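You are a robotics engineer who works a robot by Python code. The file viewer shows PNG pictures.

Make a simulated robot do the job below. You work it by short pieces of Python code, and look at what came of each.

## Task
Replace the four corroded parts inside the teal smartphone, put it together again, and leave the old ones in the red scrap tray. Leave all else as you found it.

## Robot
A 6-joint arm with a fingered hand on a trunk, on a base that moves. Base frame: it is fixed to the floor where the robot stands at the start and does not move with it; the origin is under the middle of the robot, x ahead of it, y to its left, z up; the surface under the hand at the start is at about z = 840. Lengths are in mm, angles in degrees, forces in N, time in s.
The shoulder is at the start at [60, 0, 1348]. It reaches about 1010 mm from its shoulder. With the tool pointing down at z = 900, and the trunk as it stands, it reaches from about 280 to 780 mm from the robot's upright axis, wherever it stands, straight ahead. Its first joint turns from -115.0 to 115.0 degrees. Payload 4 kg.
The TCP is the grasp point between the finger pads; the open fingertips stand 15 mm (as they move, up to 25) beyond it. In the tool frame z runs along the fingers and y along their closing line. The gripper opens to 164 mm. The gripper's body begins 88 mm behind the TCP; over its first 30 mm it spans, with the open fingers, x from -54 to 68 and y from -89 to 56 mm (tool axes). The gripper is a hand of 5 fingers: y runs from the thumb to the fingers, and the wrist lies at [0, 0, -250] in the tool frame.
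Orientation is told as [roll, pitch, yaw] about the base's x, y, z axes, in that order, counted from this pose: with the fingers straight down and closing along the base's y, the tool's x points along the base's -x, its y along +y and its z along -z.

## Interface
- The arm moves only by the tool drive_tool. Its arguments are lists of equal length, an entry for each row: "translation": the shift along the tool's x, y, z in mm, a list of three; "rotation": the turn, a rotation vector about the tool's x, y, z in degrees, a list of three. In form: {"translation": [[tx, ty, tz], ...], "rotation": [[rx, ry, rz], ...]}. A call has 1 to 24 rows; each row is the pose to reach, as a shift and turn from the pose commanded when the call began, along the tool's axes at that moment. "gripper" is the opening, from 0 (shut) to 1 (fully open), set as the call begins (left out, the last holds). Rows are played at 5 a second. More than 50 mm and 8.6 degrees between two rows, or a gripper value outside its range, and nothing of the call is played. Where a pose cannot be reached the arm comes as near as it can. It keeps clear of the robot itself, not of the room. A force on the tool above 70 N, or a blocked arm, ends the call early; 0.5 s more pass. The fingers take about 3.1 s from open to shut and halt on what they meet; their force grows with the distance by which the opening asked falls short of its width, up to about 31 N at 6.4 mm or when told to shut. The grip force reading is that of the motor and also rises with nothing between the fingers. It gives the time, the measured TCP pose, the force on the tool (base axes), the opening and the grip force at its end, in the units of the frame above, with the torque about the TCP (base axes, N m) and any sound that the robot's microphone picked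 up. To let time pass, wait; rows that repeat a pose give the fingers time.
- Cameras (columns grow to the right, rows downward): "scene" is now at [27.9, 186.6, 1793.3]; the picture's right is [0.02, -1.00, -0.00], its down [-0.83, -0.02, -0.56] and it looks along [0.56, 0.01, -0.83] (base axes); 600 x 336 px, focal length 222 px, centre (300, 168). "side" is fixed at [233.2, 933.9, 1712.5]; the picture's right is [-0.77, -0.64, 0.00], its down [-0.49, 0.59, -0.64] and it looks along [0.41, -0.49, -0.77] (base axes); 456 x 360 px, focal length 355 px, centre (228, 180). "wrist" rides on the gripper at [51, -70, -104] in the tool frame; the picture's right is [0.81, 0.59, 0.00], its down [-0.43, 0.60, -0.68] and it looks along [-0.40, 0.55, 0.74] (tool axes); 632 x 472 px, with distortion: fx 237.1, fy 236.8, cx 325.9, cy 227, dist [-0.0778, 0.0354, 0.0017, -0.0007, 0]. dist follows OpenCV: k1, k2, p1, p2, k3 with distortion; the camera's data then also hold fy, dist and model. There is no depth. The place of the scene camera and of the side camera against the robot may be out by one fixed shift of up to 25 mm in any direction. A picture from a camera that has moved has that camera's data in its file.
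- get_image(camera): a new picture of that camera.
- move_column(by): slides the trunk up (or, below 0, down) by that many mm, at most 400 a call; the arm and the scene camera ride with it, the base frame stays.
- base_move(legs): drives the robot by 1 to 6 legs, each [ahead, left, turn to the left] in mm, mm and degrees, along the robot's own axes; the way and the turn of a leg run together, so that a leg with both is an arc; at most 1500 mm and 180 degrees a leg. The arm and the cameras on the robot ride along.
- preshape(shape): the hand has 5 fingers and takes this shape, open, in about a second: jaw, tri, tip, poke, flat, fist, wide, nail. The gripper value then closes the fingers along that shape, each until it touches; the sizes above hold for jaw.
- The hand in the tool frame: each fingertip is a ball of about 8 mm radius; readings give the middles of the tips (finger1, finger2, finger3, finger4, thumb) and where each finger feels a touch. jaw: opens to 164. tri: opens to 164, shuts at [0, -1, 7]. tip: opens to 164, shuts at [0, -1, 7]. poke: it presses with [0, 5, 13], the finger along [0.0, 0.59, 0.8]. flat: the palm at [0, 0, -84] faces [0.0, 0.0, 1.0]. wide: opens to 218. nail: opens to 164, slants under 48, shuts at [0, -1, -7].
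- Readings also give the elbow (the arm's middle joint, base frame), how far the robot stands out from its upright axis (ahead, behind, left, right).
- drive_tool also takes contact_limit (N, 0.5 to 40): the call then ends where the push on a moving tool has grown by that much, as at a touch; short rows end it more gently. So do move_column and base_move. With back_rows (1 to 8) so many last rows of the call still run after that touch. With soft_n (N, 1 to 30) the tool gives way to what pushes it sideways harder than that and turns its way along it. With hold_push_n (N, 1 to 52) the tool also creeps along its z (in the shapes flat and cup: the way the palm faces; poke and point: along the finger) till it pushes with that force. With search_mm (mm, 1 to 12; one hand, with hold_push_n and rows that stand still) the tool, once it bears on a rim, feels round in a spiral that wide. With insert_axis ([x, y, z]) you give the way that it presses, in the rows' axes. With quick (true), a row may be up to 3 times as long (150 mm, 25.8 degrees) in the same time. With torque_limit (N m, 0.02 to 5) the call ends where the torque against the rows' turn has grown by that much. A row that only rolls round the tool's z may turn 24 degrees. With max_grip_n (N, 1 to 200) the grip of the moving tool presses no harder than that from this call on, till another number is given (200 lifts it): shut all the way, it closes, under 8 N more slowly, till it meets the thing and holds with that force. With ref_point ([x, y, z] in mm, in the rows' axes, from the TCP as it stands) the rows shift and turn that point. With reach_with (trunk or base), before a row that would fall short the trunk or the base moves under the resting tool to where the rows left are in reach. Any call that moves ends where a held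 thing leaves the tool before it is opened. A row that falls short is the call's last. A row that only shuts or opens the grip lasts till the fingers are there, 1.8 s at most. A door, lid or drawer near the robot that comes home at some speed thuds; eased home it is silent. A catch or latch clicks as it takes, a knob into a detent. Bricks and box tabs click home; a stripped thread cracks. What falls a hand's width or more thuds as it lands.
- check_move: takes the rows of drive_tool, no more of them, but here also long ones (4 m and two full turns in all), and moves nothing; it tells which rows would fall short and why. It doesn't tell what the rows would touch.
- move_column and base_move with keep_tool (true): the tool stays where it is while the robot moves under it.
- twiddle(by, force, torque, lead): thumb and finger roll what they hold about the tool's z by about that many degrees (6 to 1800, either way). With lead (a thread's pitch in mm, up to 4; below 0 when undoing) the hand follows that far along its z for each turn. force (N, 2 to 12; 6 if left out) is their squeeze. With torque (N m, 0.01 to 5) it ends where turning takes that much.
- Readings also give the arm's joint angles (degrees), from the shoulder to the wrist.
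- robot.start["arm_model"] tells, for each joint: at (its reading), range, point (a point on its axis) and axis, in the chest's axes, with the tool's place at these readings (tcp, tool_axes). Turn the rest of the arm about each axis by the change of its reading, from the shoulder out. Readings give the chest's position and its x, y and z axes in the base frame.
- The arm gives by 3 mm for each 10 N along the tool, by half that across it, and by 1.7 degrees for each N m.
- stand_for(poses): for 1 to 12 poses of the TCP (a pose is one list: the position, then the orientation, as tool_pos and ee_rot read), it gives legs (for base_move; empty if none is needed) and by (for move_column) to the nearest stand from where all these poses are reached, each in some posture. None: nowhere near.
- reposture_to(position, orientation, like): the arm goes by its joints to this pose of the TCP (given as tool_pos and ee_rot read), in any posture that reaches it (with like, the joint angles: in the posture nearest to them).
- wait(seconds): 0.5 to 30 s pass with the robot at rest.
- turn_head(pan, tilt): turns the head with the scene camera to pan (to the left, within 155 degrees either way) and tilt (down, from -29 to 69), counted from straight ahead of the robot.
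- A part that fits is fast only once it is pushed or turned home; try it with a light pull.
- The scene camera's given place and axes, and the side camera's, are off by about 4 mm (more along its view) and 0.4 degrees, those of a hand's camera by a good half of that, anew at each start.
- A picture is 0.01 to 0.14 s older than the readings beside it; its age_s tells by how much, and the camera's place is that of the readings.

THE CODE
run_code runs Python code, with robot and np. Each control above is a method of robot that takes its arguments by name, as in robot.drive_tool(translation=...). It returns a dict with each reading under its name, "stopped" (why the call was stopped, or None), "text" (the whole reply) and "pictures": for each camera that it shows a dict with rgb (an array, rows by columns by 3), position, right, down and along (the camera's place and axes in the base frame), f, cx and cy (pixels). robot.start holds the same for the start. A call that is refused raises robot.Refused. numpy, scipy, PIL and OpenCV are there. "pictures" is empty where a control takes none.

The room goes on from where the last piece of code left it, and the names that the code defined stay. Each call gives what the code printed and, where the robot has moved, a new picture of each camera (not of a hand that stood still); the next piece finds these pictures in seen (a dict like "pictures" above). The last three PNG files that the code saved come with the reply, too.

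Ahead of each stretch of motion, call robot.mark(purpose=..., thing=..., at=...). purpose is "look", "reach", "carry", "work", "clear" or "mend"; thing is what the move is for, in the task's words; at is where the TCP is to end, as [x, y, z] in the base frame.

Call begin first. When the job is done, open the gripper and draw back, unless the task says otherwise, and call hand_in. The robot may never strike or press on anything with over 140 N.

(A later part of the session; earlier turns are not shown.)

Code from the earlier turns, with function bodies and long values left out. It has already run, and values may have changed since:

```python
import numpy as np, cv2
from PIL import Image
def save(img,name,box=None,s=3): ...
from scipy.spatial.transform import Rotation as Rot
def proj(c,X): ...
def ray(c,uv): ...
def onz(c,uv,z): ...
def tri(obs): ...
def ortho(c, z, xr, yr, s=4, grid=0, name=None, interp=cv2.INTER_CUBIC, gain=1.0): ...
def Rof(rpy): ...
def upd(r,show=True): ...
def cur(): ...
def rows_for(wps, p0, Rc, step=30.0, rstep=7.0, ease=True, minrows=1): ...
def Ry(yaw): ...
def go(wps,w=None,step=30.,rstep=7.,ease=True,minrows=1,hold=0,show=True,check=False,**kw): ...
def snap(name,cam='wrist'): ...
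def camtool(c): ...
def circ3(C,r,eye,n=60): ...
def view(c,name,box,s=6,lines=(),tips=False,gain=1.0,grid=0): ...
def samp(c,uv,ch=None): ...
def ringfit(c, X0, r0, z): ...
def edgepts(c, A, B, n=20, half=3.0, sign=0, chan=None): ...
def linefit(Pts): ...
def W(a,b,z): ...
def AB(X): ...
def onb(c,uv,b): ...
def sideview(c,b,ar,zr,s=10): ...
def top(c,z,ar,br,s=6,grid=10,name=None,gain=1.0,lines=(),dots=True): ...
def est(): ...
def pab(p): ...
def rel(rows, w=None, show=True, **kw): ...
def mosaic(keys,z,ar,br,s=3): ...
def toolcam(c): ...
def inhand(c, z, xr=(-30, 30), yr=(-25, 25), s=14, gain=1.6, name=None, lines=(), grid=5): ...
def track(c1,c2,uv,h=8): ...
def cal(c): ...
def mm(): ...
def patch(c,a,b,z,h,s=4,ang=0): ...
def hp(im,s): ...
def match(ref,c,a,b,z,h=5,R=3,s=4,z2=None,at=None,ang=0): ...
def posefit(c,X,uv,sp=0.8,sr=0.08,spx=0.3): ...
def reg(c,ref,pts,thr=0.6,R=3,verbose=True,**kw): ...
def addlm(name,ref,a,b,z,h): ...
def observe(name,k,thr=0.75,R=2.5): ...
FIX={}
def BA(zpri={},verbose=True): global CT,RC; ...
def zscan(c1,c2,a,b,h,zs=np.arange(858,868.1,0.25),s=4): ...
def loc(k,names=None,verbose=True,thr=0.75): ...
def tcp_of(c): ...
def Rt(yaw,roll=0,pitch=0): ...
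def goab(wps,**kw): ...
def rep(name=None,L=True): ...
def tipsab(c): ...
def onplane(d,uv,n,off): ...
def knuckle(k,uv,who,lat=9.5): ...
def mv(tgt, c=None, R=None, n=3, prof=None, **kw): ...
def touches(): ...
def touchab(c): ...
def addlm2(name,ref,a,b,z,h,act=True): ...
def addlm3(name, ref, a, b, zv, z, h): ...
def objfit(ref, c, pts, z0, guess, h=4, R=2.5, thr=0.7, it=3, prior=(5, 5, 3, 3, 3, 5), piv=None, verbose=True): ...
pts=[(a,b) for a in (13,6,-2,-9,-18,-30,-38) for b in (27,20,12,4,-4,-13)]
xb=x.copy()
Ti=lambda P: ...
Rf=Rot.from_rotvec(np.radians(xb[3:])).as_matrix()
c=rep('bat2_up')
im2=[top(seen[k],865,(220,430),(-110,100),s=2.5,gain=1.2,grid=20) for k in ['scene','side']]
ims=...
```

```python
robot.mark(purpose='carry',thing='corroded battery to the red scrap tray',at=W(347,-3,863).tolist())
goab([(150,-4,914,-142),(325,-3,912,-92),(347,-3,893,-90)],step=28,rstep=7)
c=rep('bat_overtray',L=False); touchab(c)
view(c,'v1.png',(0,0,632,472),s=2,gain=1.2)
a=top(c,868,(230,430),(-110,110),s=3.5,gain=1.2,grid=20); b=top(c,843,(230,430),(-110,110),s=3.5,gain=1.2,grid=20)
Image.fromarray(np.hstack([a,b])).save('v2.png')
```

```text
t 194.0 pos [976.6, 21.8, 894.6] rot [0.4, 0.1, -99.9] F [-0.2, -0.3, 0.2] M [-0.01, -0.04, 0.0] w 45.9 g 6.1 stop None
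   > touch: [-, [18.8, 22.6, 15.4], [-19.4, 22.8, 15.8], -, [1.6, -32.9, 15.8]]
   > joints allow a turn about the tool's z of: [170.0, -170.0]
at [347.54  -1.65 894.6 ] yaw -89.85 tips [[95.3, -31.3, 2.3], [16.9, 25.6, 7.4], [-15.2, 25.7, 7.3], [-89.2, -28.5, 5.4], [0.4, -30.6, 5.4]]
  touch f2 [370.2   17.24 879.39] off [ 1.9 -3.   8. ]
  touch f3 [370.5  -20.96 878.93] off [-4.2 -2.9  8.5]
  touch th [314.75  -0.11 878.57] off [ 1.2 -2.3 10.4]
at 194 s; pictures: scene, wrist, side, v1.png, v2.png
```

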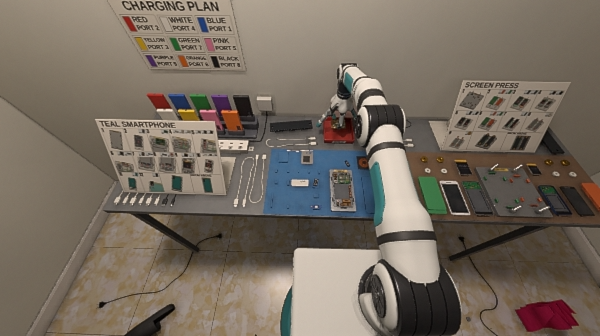

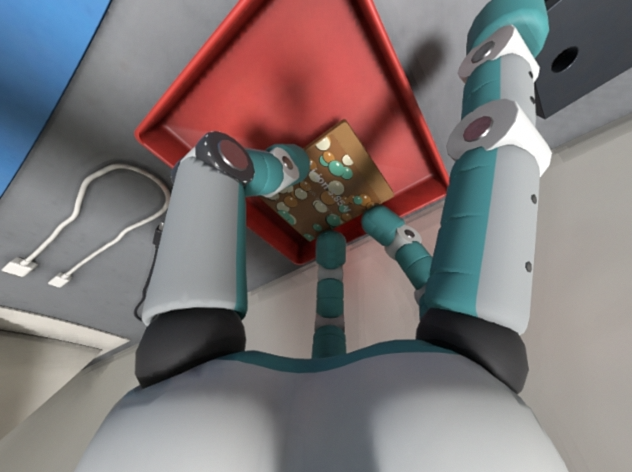

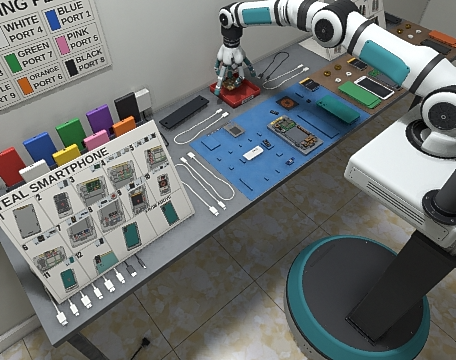

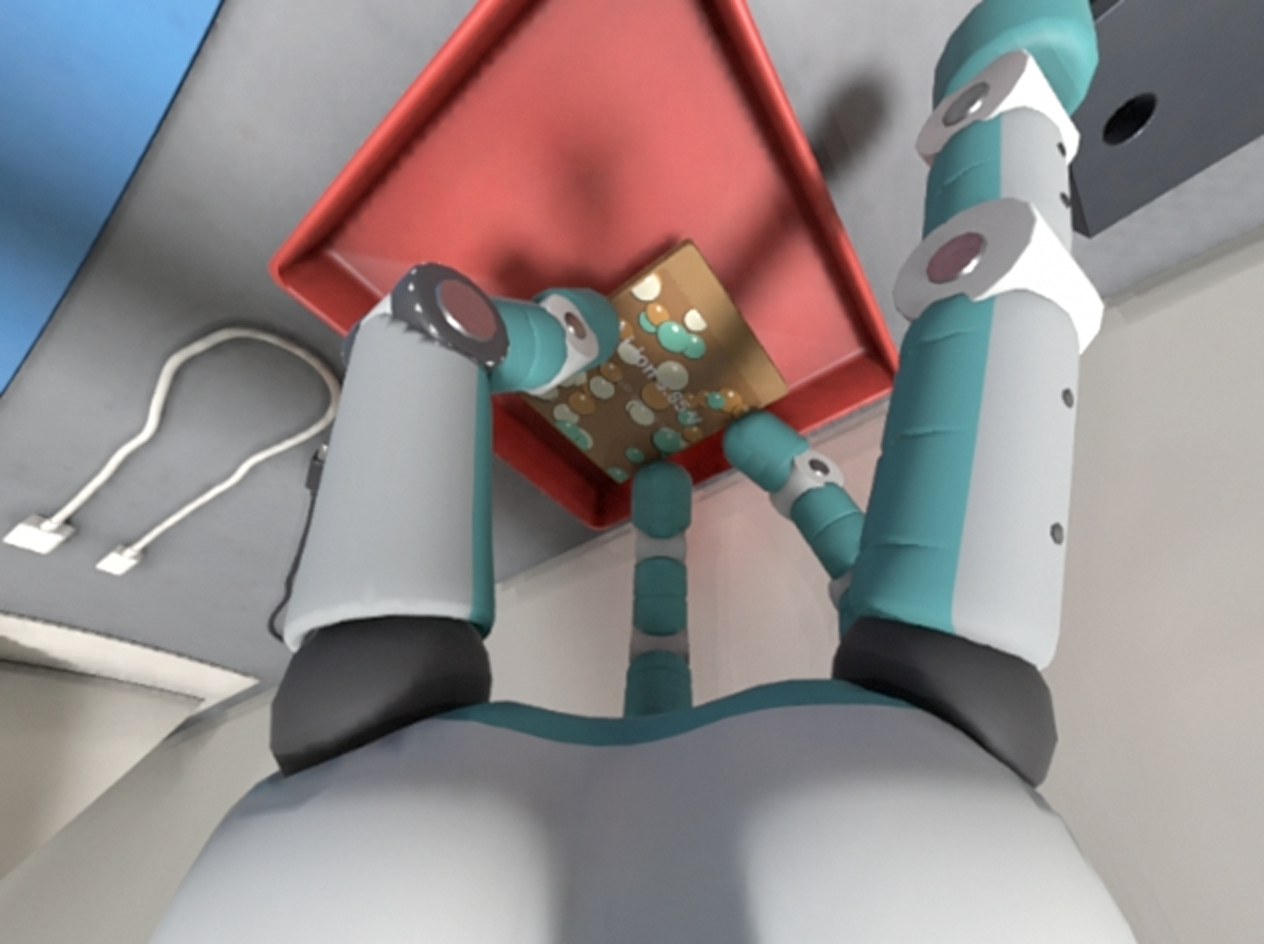

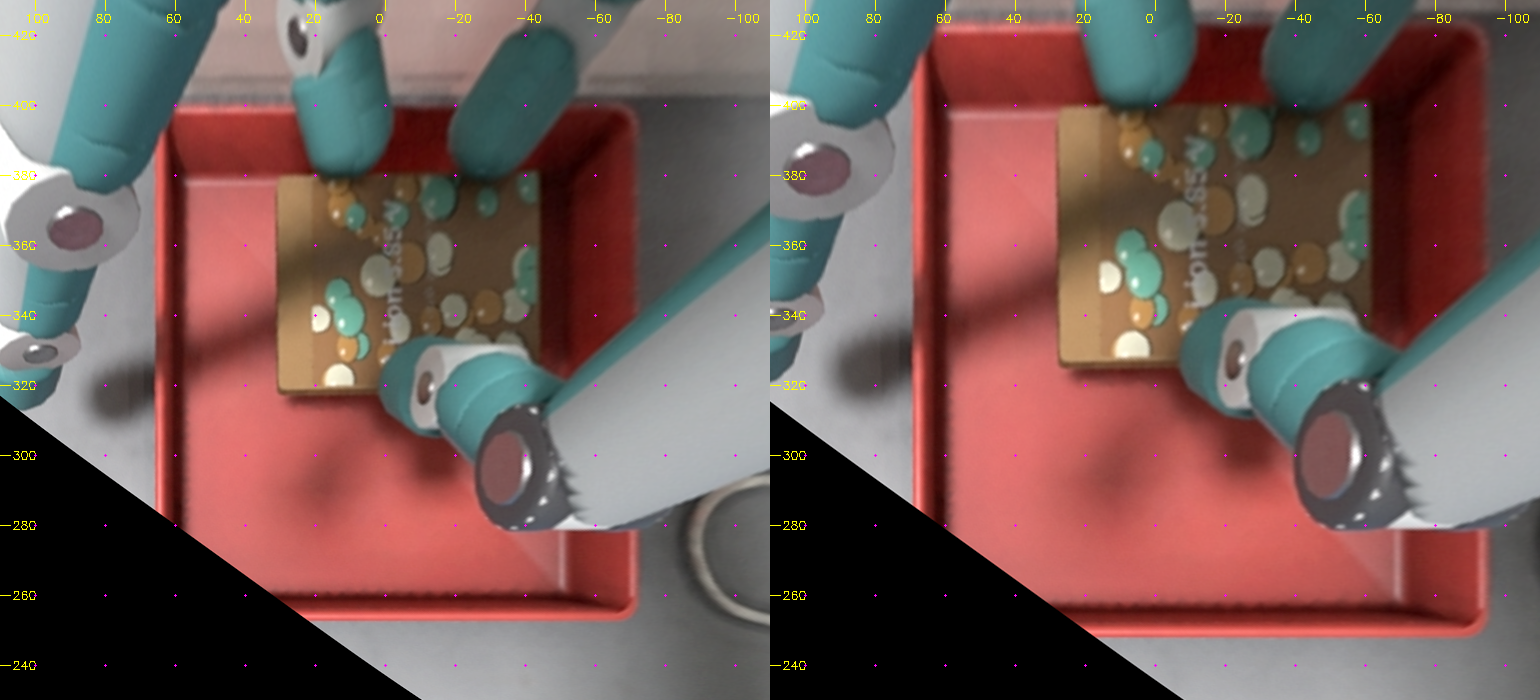

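```python
rel([(-0.5,-1,-5),(-1,-2,-10),(-1,-2,-15),(-1,-2,-20),(-1,-2,-24),(-1,-2,-27),(-1,-2,-29),(-1,-2,-30.5),(-1,-2,-32),(-1,-2,-33.5),(-1,-2,-35)],contact_limit=2.5)
c=rep('bat_intray',L=False); touchab(c)
```

```text
t 196.5 pos [973.5, 20.7, 863.1] rot [0.3, 0.0, -99.9] F [-0.5, -0.2, 0.3] M [-0.02, 0.04, 0.02] w 46.6 g 6.1 stop stopped in row 10: the force on the tool changed by as much as was asked; the commanded pose now lies on the row's line, as far along as the tool got
   > touch: [-, [19.7, 22.9, 15.8], [-19.0, 22.5, 15.2], -, [1.1, -31.8, 15.4]]
   > joints allow a turn about the tool's z of: [170.0, -170.0]
   > stopped in row 10: the force on the tool changed by as much as was asked; the commanded pose now lies on the row's line, as far along as the tool got
at [344.68  -3.27 863.1 ] yaw -89.85 tips [[95.3, -31.3, 2.3], [16.0, 25.7, 6.4], [-15.2, 25.7, 7.3], [-89.2, -28.5, 5.4], [0.4, -30.6, 5.4]]
  touch f2 [367.61  16.49 847.42] off [ 3.7 -2.8  9.4]
  touch f3 [367.31 -22.21 848.02] off [-3.8 -3.2  7.9]
  touch th [312.96  -2.26 847.53] off [ 0.7 -1.2 10. ]
at 196 s; pictures: scene, wrist, side
```

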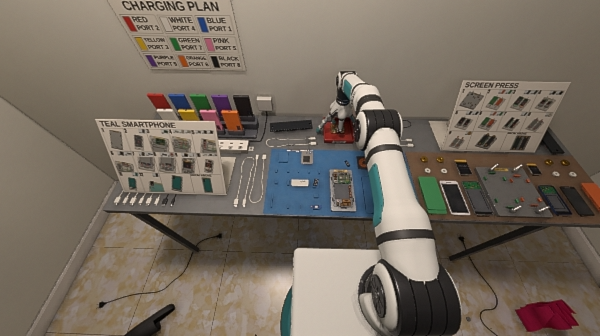

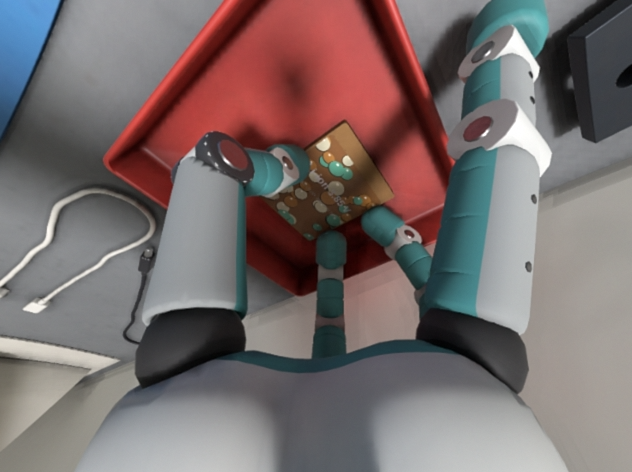

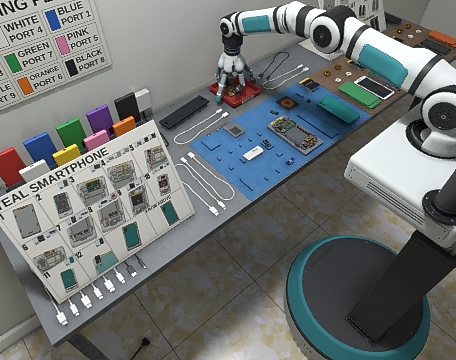

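```python
robot.mark(purpose='clear',thing='corroded battery in the tray',at=W(330,-3,910).tolist())
rel([(0,0,0.3),(0,0,1),(0,0,4),(-1,0,14),(-3,0,28),(-8,0,40),(-16,0,48)],w=54,max_grip_n=200)
snap('bat_left')
robot.mark(purpose='reach',thing='corroded main camera',at=W(63.1,25.8,861).tolist())
upd(robot.preshape(shape='nail'))
goab([(200,10,910,-112,0,-2),(75,24,893,-134,0,-5.3),(63.1,25.8,876,-135,0,-5.5)],w=19,step=24,rstep=7)
c=rep('cam_above'); print(tipsab(c))
view(c,'v1.png',(0,0,632,472),s=2,gain=1.2)
top(c,863.4,(20,100),(-15,60),s=12,name='v2.png',gain=1.3,grid=5);
```

```text
t 198.8 pos [958.4, 24.2, 914.1] rot [0.4, 0.0, -100.0] F [-0.2, -0.9, 0.2] M [0.0, 0.02, 0.02] w 54.9 g 0.0 stop None
   > joints allow a turn about the tool's z of: [170.0, -170.0]
t 199.7 pos [958.7, 22.3, 913.1] rot [0.3, 0.0, -99.9] F [-0.7, -0.9, 0.0] M [0.0, 0.0, 0.03] w 157.1 g 0.0 stop None
t 203.3 pos [700.4, 99.8, 876.6] rot [-0.2, -5.5, -144.8] F [-0.2, -0.1, 0.4] M [0.01, 0.02, 0.01] w 18.3 g 0.1 stop None
   > joints allow a turn about the tool's z of: [110.0, -230.0]
at [ 61.97  26.96 876.6 ] yaw -134.75 tips [[111.6, -36.0, -9.9], [10.3, 13.4, -7.5], [-10.3, 14.5, -6.2], [-112.0, -35.9, -9.3], [-0.3, -16.5, -7.4]]
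loc cam_above 3 tcp [ 61.48  26.66 876.61] [  -0.2    -5.51 -134.75] res {'con': 0.4, 'lab1': 0.3, 'shA': 0.2}
[[114.82 131.55 875.88]
 [ 78.74  24.99 883.04]
 [ 65.     9.57 883.72]
 [-41.83 -26.63 896.74]
 [ 50.08  38.55 884.06]]
at 203 s; pictures: scene, wrist, side, v1.png, v2.png
```

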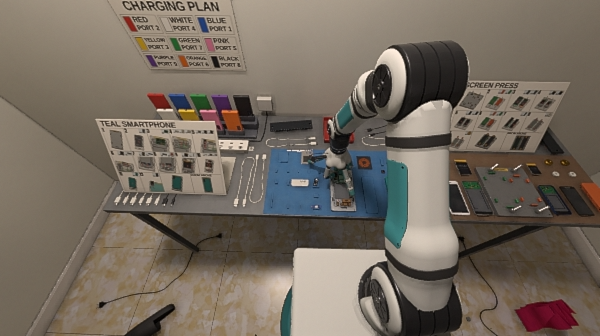

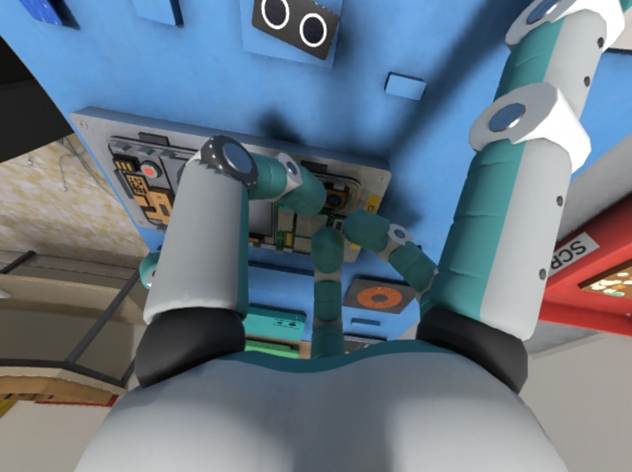

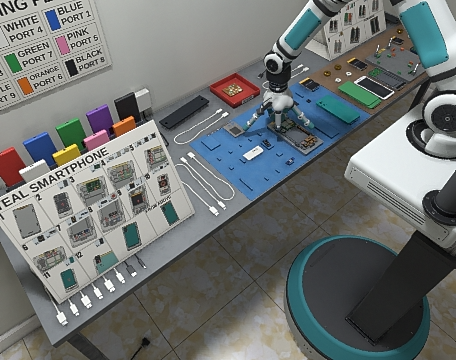

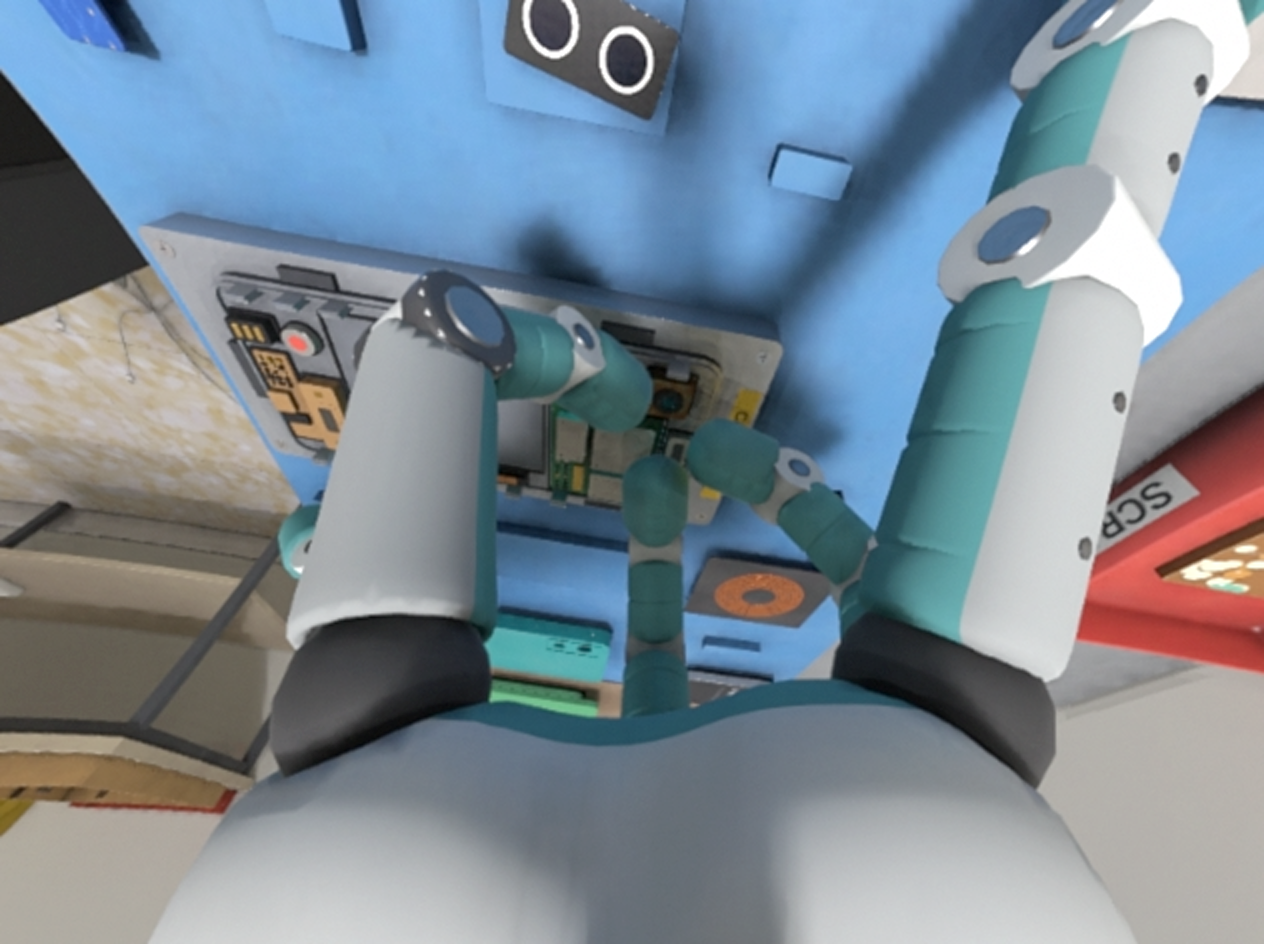

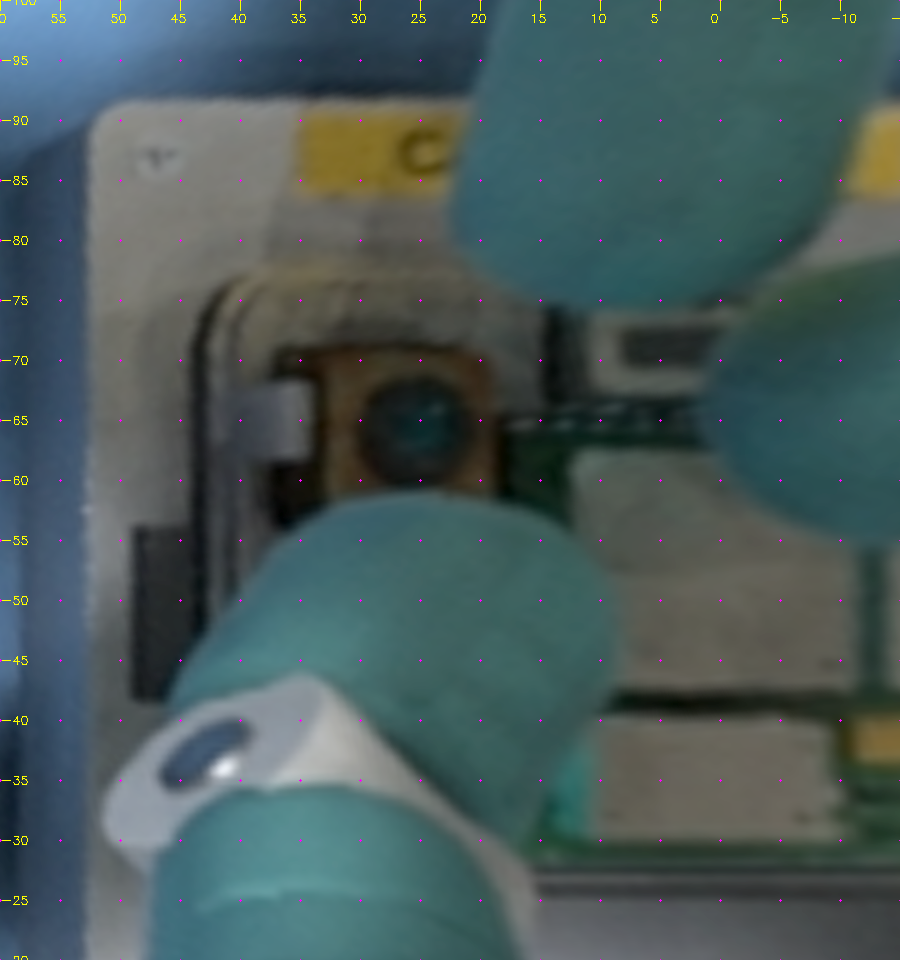

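```python
ref='cam_above'
addlm3('scrFL',ref,86.8,47,863.4,853.8,3.5); addlm3('stopFLa',ref,55,47.5,863.4,856.5,3.5); addlm3('labC',ref,87,33,863.4,853.9,4.5); addlm3('frFL',ref,74,41,863.4,856,4)
addlm3('coin',ref,-52,25.5,863.4,860.5,5)
rel([(0.8,-0.4,-4),(1.6,-0.8,-8),(1.6,-0.8,-11),(1.6,-0.8,-12.8),(1.6,-0.8,-13.8),(1.6,-0.8,-14.6),(1.6,-0.8,-15.4),(1.6,-0.8,-16.2),(1.6,-0.8,-17),(1.6,-0.8,-17.8)],contact_limit=2.2)
c=rep('cam_touch'); touchab(c); print(tipsab(c))
view(c,'v1.png',(240,130,420,280),s=7,gain=1.6)
```

```text
t 205.9 pos [701.7, 96.7, 860.9] rot [-0.2, -5.5, -144.8] F [0.0, 0.9, 1.6] M [-0.04, 0.01, -0.04] w 19.7 g 0.0 stop stopped in row 10: the force on the tool changed by as much as was asked; the commanded pose now lies on the row's line, as far along as the tool got
   > touch: [-, -, [-9.6, 8.7, 0.0], -, [-5.2, -12.8, -0.6]]
   > joints allow a turn about the tool's z of: [110.0, -230.0]
   > stopped in row 10: the force on the tool changed by as much as was asked; the commanded pose now lies on the row's line, as far along as the tool got
at [ 63.79  24.13 860.9 ] yaw -134.75 tips [[111.6, -36.0, -9.9], [10.3, 13.4, -7.5], [-9.7, 14.4, -7.4], [-112.7, -37.2, -11.0], [-0.1, -18.2, -8.1]]
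loc cam_touch 4 tcp [ 63.53  25.05 860.95] [  -0.2    -5.5  -134.76] res {'coin': 0.0, 'con': 0.2, 'frFL': 0.3, 'shA': 0.5}
  touch f3 [ 62.98  12.14 861.84] off [ 0.1 -5.7  7.4]
  touch th [ 50.84  30.43 862.09] off [-5.1  5.4  7.5]
[[116.9  129.93 860.24]
 [ 80.79  23.38 867.38]
 [ 67.47   8.53 869.2 ]
 [-41.1  -27.68 882.83]
 [ 51.11  38.33 869.09]]
at 206 s; pictures: scene, wrist, side, v1.png
```

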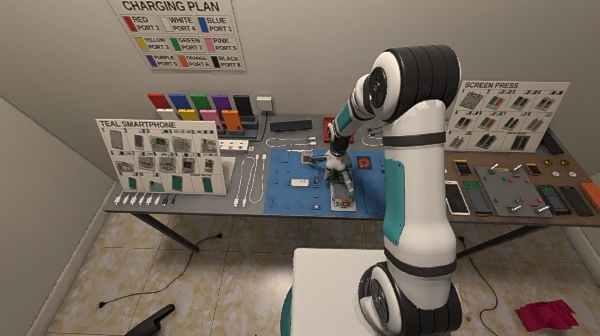

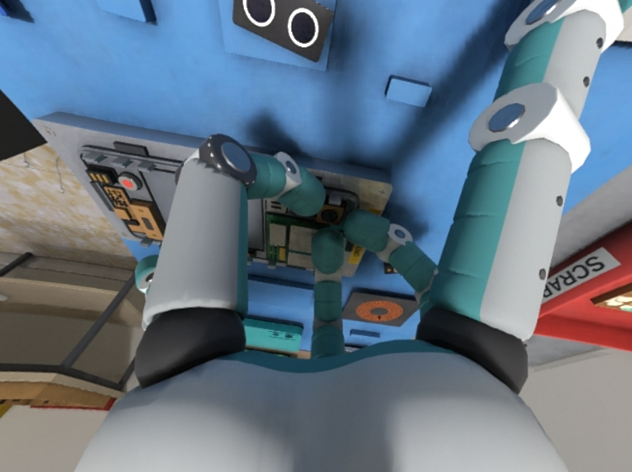

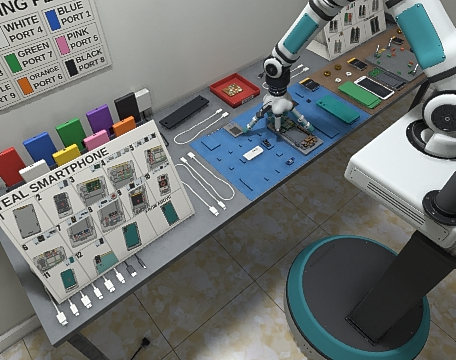

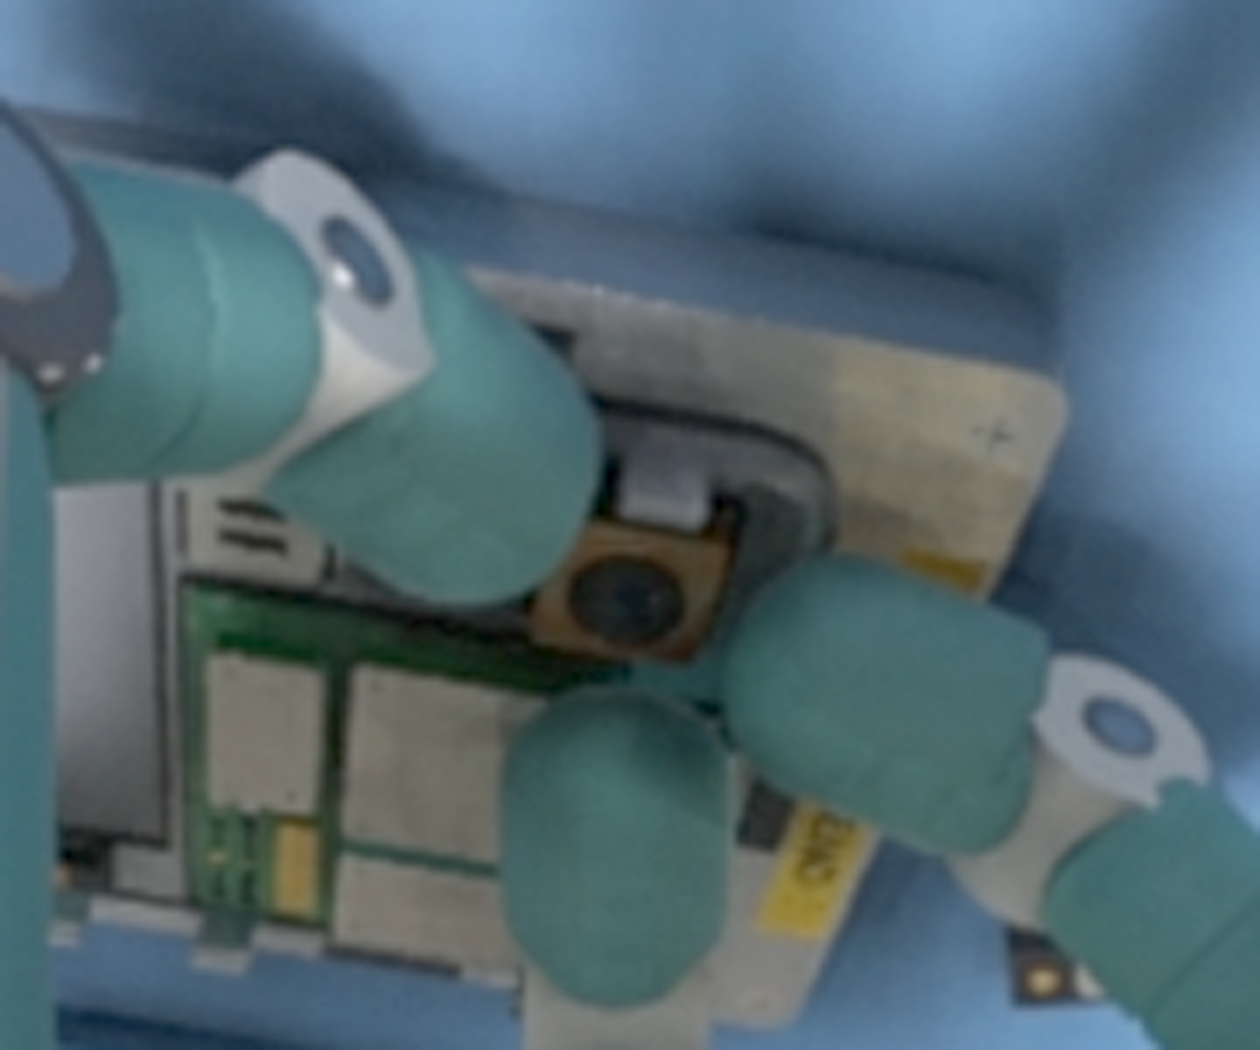

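```python
rel([(0,0,-0.6),(0,0,-1.1),(0,0,-1.5),(0,0,-1.7),(0,0,-1.7),(0,0,-1.7),(0,0,-1.7)],w=2,max_grip_n=7)
c=rep('cam_grip'); touchab(c); print(tipsab(c))
view(c,'v1.png',(240,130,420,280),s=7,gain=1.6)
```

```text
t 208.8 pos [702.7, 97.8, 860.3] rot [-0.3, -5.5, -144.8] F [0.1, -2.0, 2.5] M [-0.02, 0.02, -0.01] w 14.8 g 6.9 stop None
   > mean force: [0.6, -2.66, 2.98]
   > touch: [[97.0, -31.4, 9.7], [1.7, 8.0, -0.7], [-2.8, 8.1, -1.3], [-89.4, -29.7, 12.0], [0.4, -9.9, -1.8]]
   > joints allow a turn about the tool's z of: [110.0, -230.0]
at [ 64.58  25.39 860.3 ] yaw -134.75 tips [[96.4, -30.4, 1.7], [6.7, 10.5, -8.2], [-7.3, 9.5, -7.5], [-90.3, -29.4, 4.9], [-0.2, -14.8, -9.0]]
loc cam_grip 3 tcp [ 64.39  25.46 860.62] [  -0.31   -5.51 -134.75] res {'coin': 0.1, 'con': 0.2, 'shA': 0.2}
  touch f1 [109.38 115.52 841.82] off [ 0.6 -1.   8. ]
  touch f2 [ 71.31  21.07 861.11] off [-5.  -2.5  7.5]
  touch f3 [ 68.27  17.86 862.14] off [ 4.5 -1.4  6.2]
  touch f4 [-20.19 -17.6  857.41] off [ 0.9 -0.3  7.1]
  touch th [ 57.77  32.83 862.42] off [0.6 4.9 7.2]
[[110.24 114.91 849.84]
 [ 77.13  23.33 868.08]
 [ 66.56  14.09 868.73]
 [-20.1  -17.99 864.56]
 [ 54.39  36.32 869.68]]
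at 209 s; pictures: scene, wrist, side, v1.png
```

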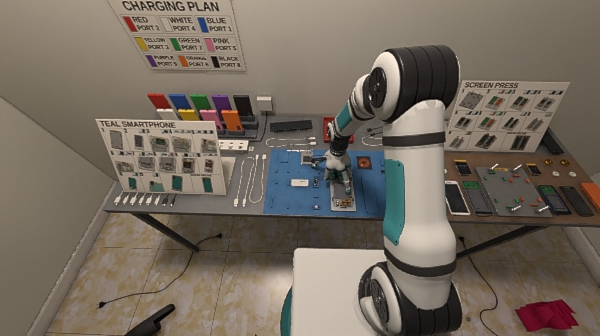

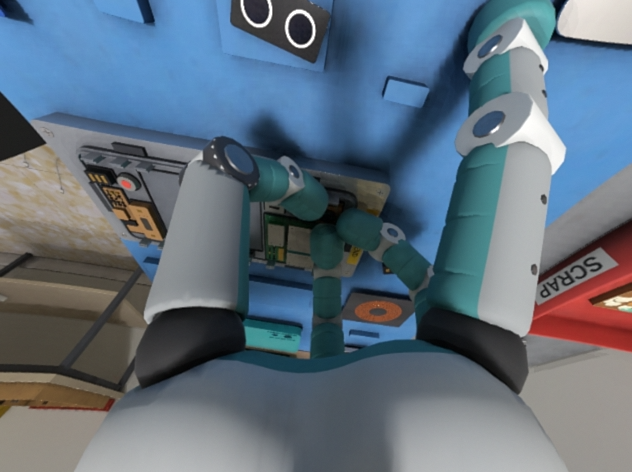

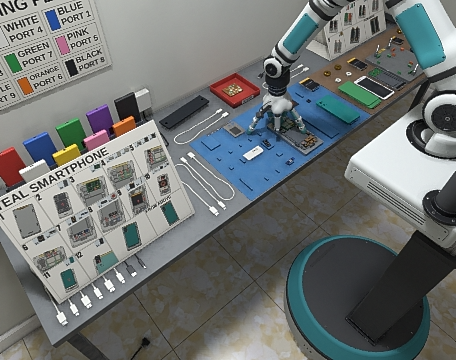

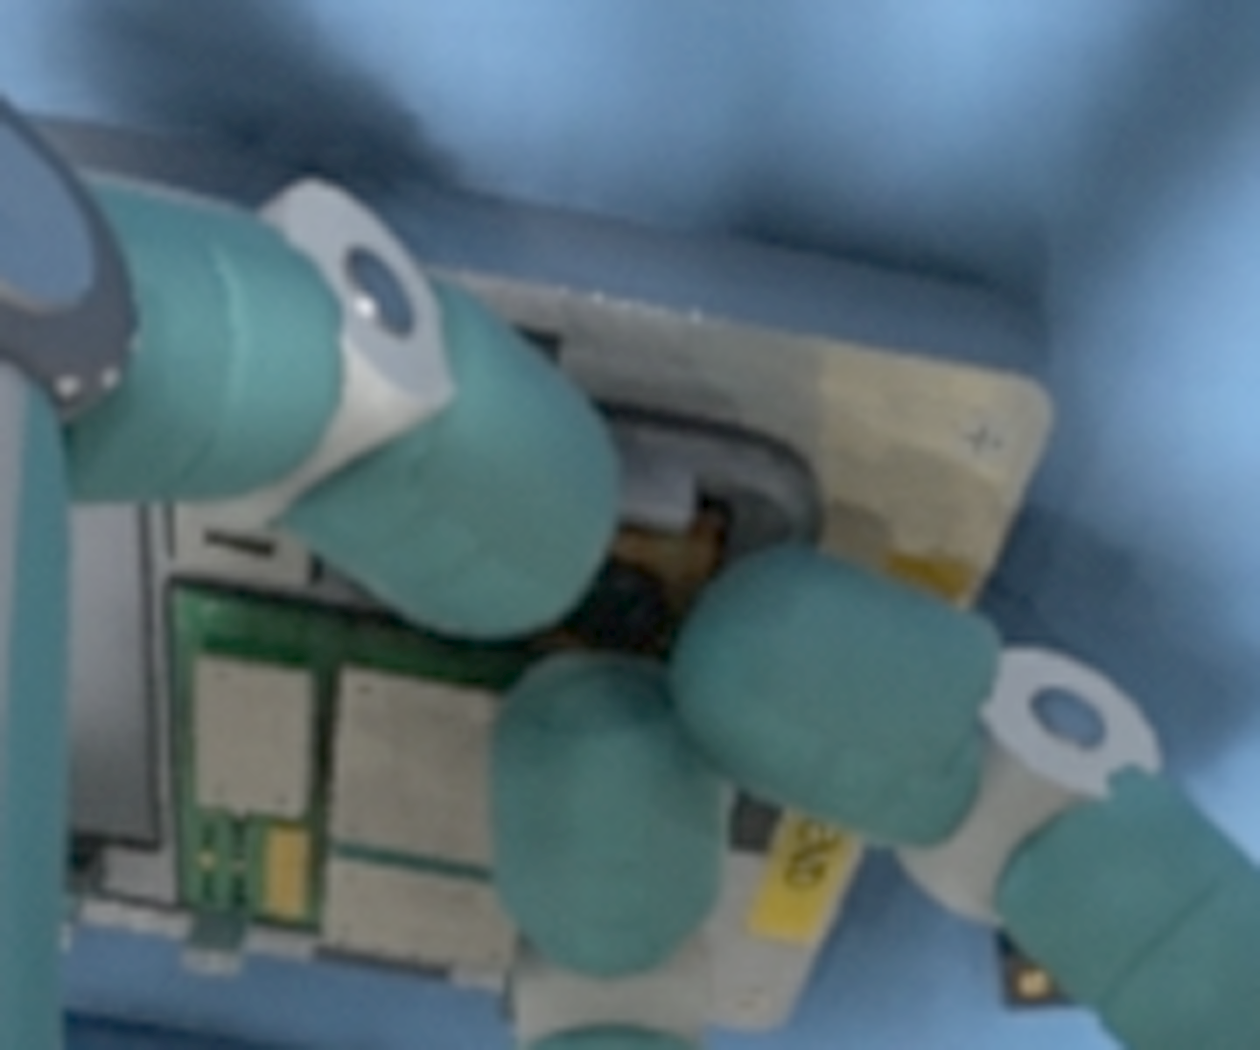

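```python
robot.mark(purpose='work',thing='pull the corroded camera out',at=W(64.4,25.4,869).tolist())
rel([(0,0,1.0*i) for i in range(1,9)],contact_limit=18)
c=rep('cam_pull'); touchab(c); print(tipsab(c))
view(c,'v1.png',(240,130,420,280),s=7,gain=1.6)
```

```text
t 210.4 pos [703.7, 97.0, 863.9] rot [-0.3, -5.6, -144.7] F [2.6, -1.7, 1.1] M [0.05, -0.04, 0.05] w 12.3 g 7.6 stop stopped in row 6: the held thing left the tool; the commanded pose is now the measured one
   > touch: [[89.9, -28.9, 12.2], [0.2, 9.0, -2.1], -, -, -]
   > joints allow a turn about the tool's z of: [110.0, -230.0]
   > stopped in row 6: the held thing left the tool; the commanded pose is now the measured one
at [ 65.7   24.77 863.9 ] yaw -134.65 tips [[89.7, -28.6, 4.9], [6.7, 11.0, -7.1], [-6.4, 7.0, -10.0], [-88.9, -28.5, 5.0], [-0.4, -12.9, -9.7]]
loc cam_pull 6 tcp [ 64.84  25.16 862.77] [  -0.29   -5.58 -134.68] res {'coin': 0.5, 'con': 0.0, 'frFL': 1.0, 'labC': 0.2, 'shA': 0.3, 'stopFLa': 0.3}
  touch f1 [106.33 108.31 842.03] off [ 0.2 -0.3  7.3]
  touch f2 [ 71.52  19.11 864.79] off [-6.5 -2.   5. ]
[[106.93 108.44 849.31]
 [ 77.85  22.63 869.13]
 [ 66.05  16.36 873.31]
 [-17.99 -18.03 866.58]
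 [ 56.09  34.59 872.53]]
at 211 s; pictures: scene, wrist, side, v1.png
```

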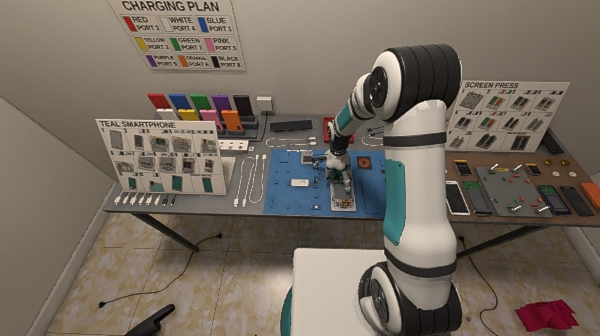

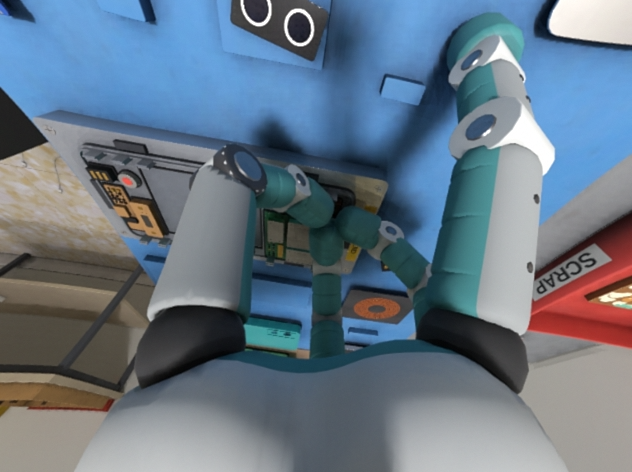

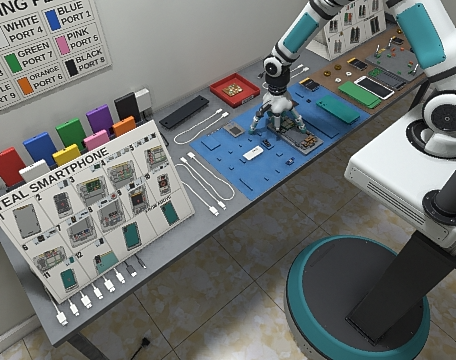

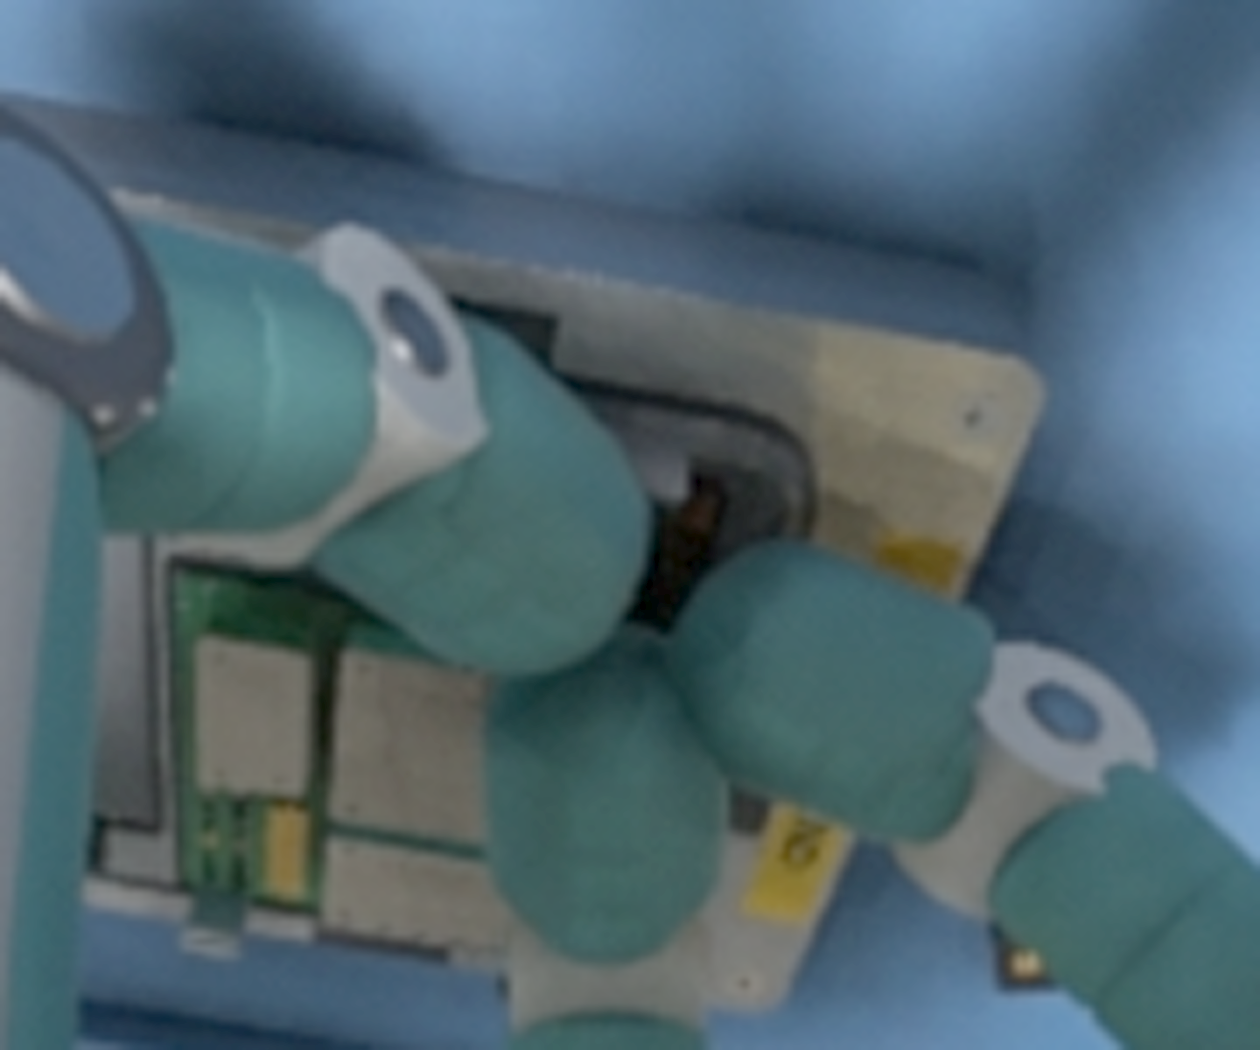

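```python
robot.mark(purpose='mend',thing='grip the corroded camera deeper',at=W(64.2,26.9,859).tolist())
mv((64.2,26.9,864),FIX['cam_pull'],prof=[(0,0.7),(0.4,1),(0.8,1),(1,1)],w=17.5,max_grip_n=200)
c=rep('cam2_above'); touchab(c); print(tipsab(c))
view(c,'v1.png',(240,130,420,280),s=7,gain=1.6)
top(c,863,(40,90),(0,50),s=16,name='v2.png',gain=1.8,grid=5);
```

```text
cmd d [-0.64  1.74  1.23]
t 214.7 pos [700.4, 98.0, 861.3] rot [-0.2, -5.6, -144.7] F [-0.7, -0.2, -0.6] M [-0.04, 0.03, 0.02] w 17.9 g 0.0 stop None
   > joints allow a turn about the tool's z of: [110.0, -230.0]
at [ 62.28  25.18 861.3 ] yaw -134.65 tips [[111.0, -36.2, -9.5], [9.0, 13.9, -8.0], [-9.3, 13.2, -7.5], [-112.1, -36.6, -10.9], [-0.7, -16.5, -7.8]]
loc cam2_above 4 tcp [ 63.14  26.13 862.61] [  -0.19   -5.6  -134.68] res {'coin': 0.2, 'con': 0.3, 'frFL': 0.4, 'shA': 0.2}
[[115.76 130.78 861.36]
 [ 79.89  23.26 869.64]
 [ 66.55  10.77 870.93]
 [-40.54 -26.73 884.51]
 [ 51.48  37.76 870.49]]
at 215 s; pictures: scene, wrist, side, v1.png, v2.png
```

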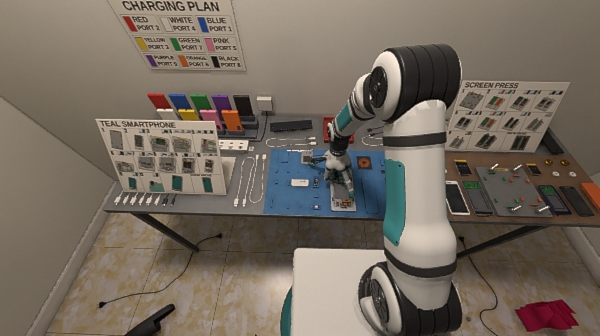

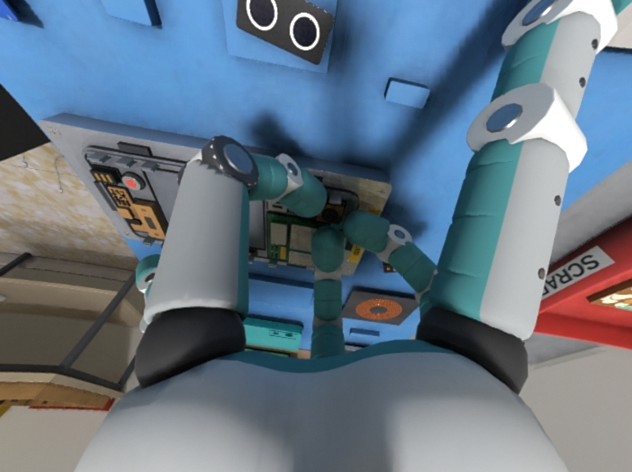

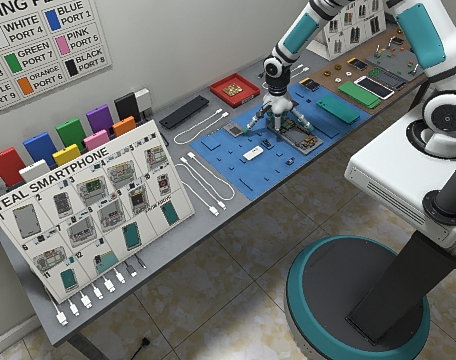

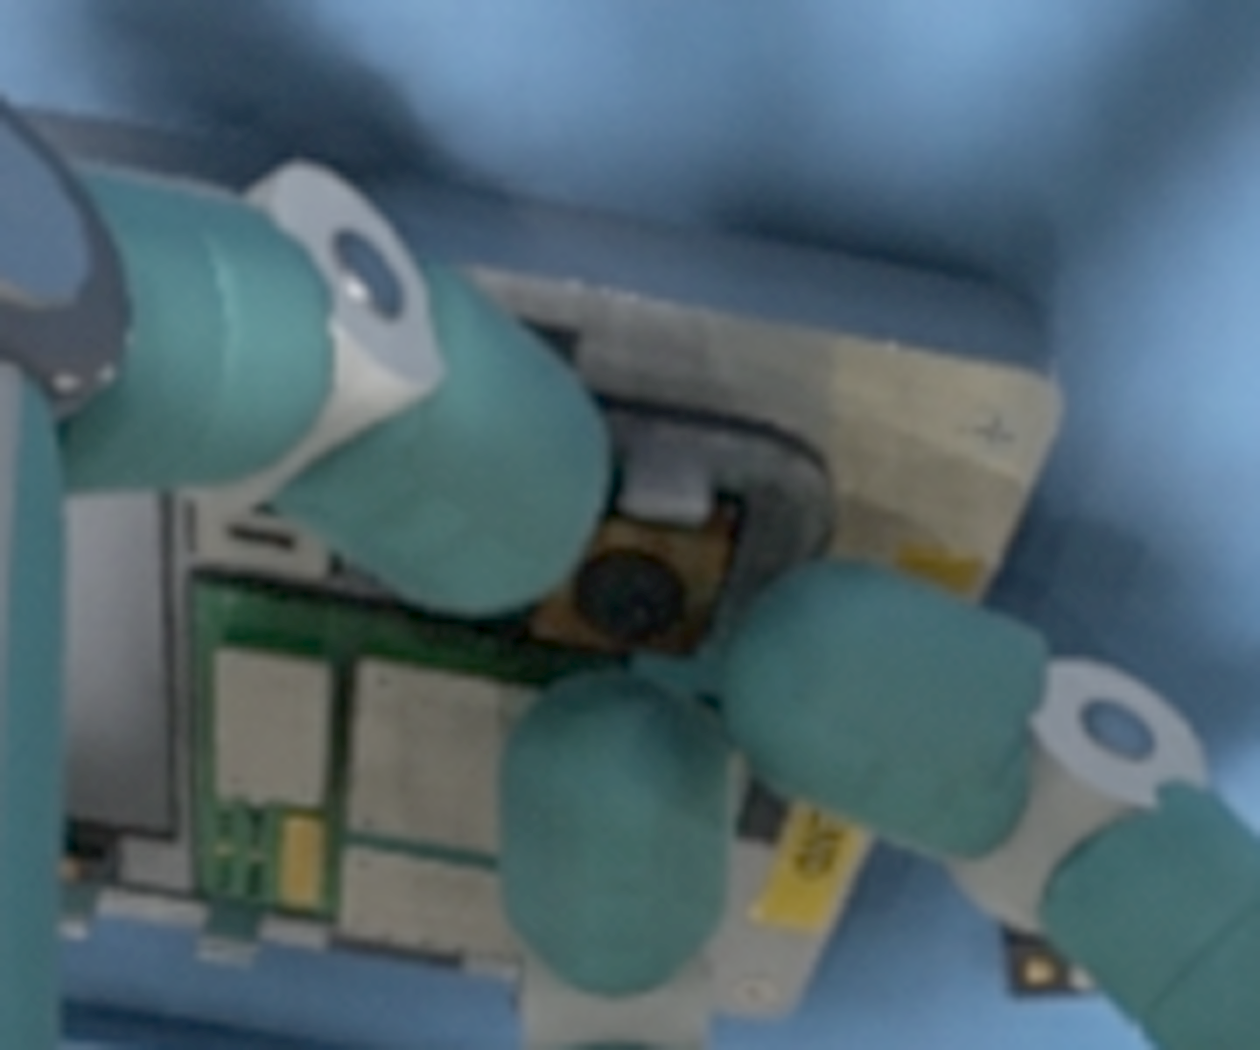

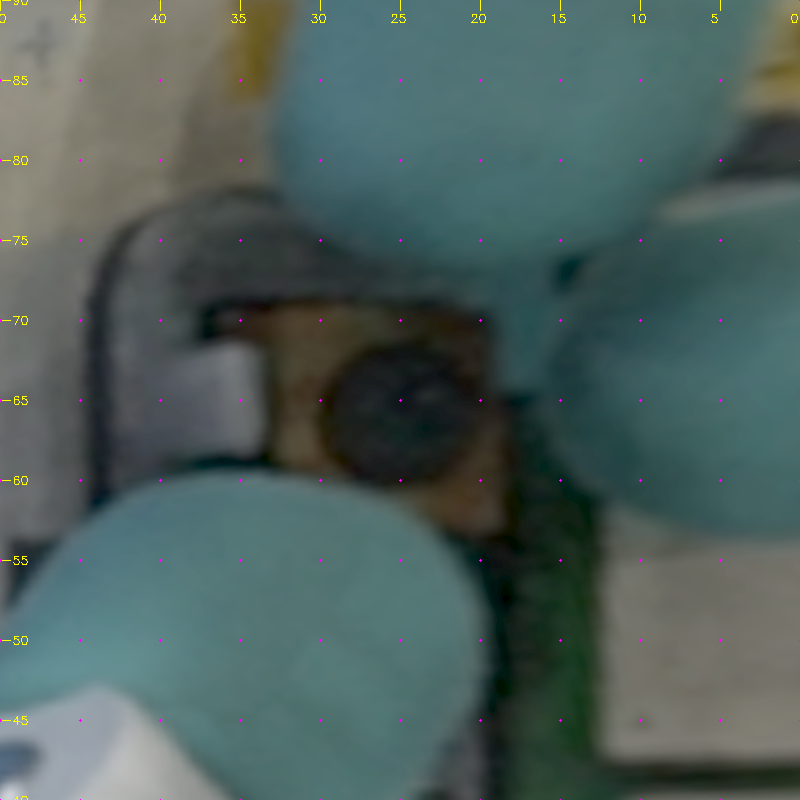

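```python
rel([(0.8,0.7,-0.2),(1.4,1.3,-0.6),(1.4,1.3,-1.6),(1.4,1.3,-2.5),(1.4,1.3,-3.3),(1.4,1.3,-4.1),(1.4,1.3,-4.9),(1.4,1.3,-5.7)],contact_limit=4.5)
c=rep('cam2_touch'); touchab(c); print(tipsab(c))
view(c,'v1.png',(240,130,420,280),s=7,gain=1.6)
```

```text
t 216.7 pos [702.2, 100.3, 859.2] rot [-0.2, -5.6, -144.7] F [0.1, -0.1, 1.2] M [-0.01, 0.02, -0.04] w 18.6 g 0.1 stop stopped in row 7: the force on the tool changed by as much as was asked; the commanded pose now lies on the row's line, as far along as the tool got
   > touch: [-, -, [-13.4, 10.9, -1.4], -, -]
   > joints allow a turn about the tool's z of: [110.0, -230.0]
   > stopped in row 7: the force on the tool changed by as much as was asked; the commanded pose now lies on the row's line, as far along as the tool got
at [ 63.65  27.76 859.2 ] yaw -134.65 tips [[111.0, -36.2, -9.5], [9.0, 13.9, -8.0], [-10.2, 14.4, -7.9], [-112.1, -36.6, -10.9], [-0.7, -16.5, -7.8]]
loc cam2_touch 2 tcp [ 63.53  28.13 860.  ] [  -0.21   -5.61 -134.65] res {'coin': 0.1, 'shA': 0.1}
  touch f3 [ 62.    11.07 862.66] off [-3.2 -3.5  6.5]
[[116.1  132.8  858.74]
 [ 80.28  25.26 867.03]
 [ 67.19  11.31 868.8 ]
 [-40.13 -24.77 881.93]
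 [ 51.86  39.76 867.89]]
at 217 s; pictures: scene, wrist, side, v1.png
```

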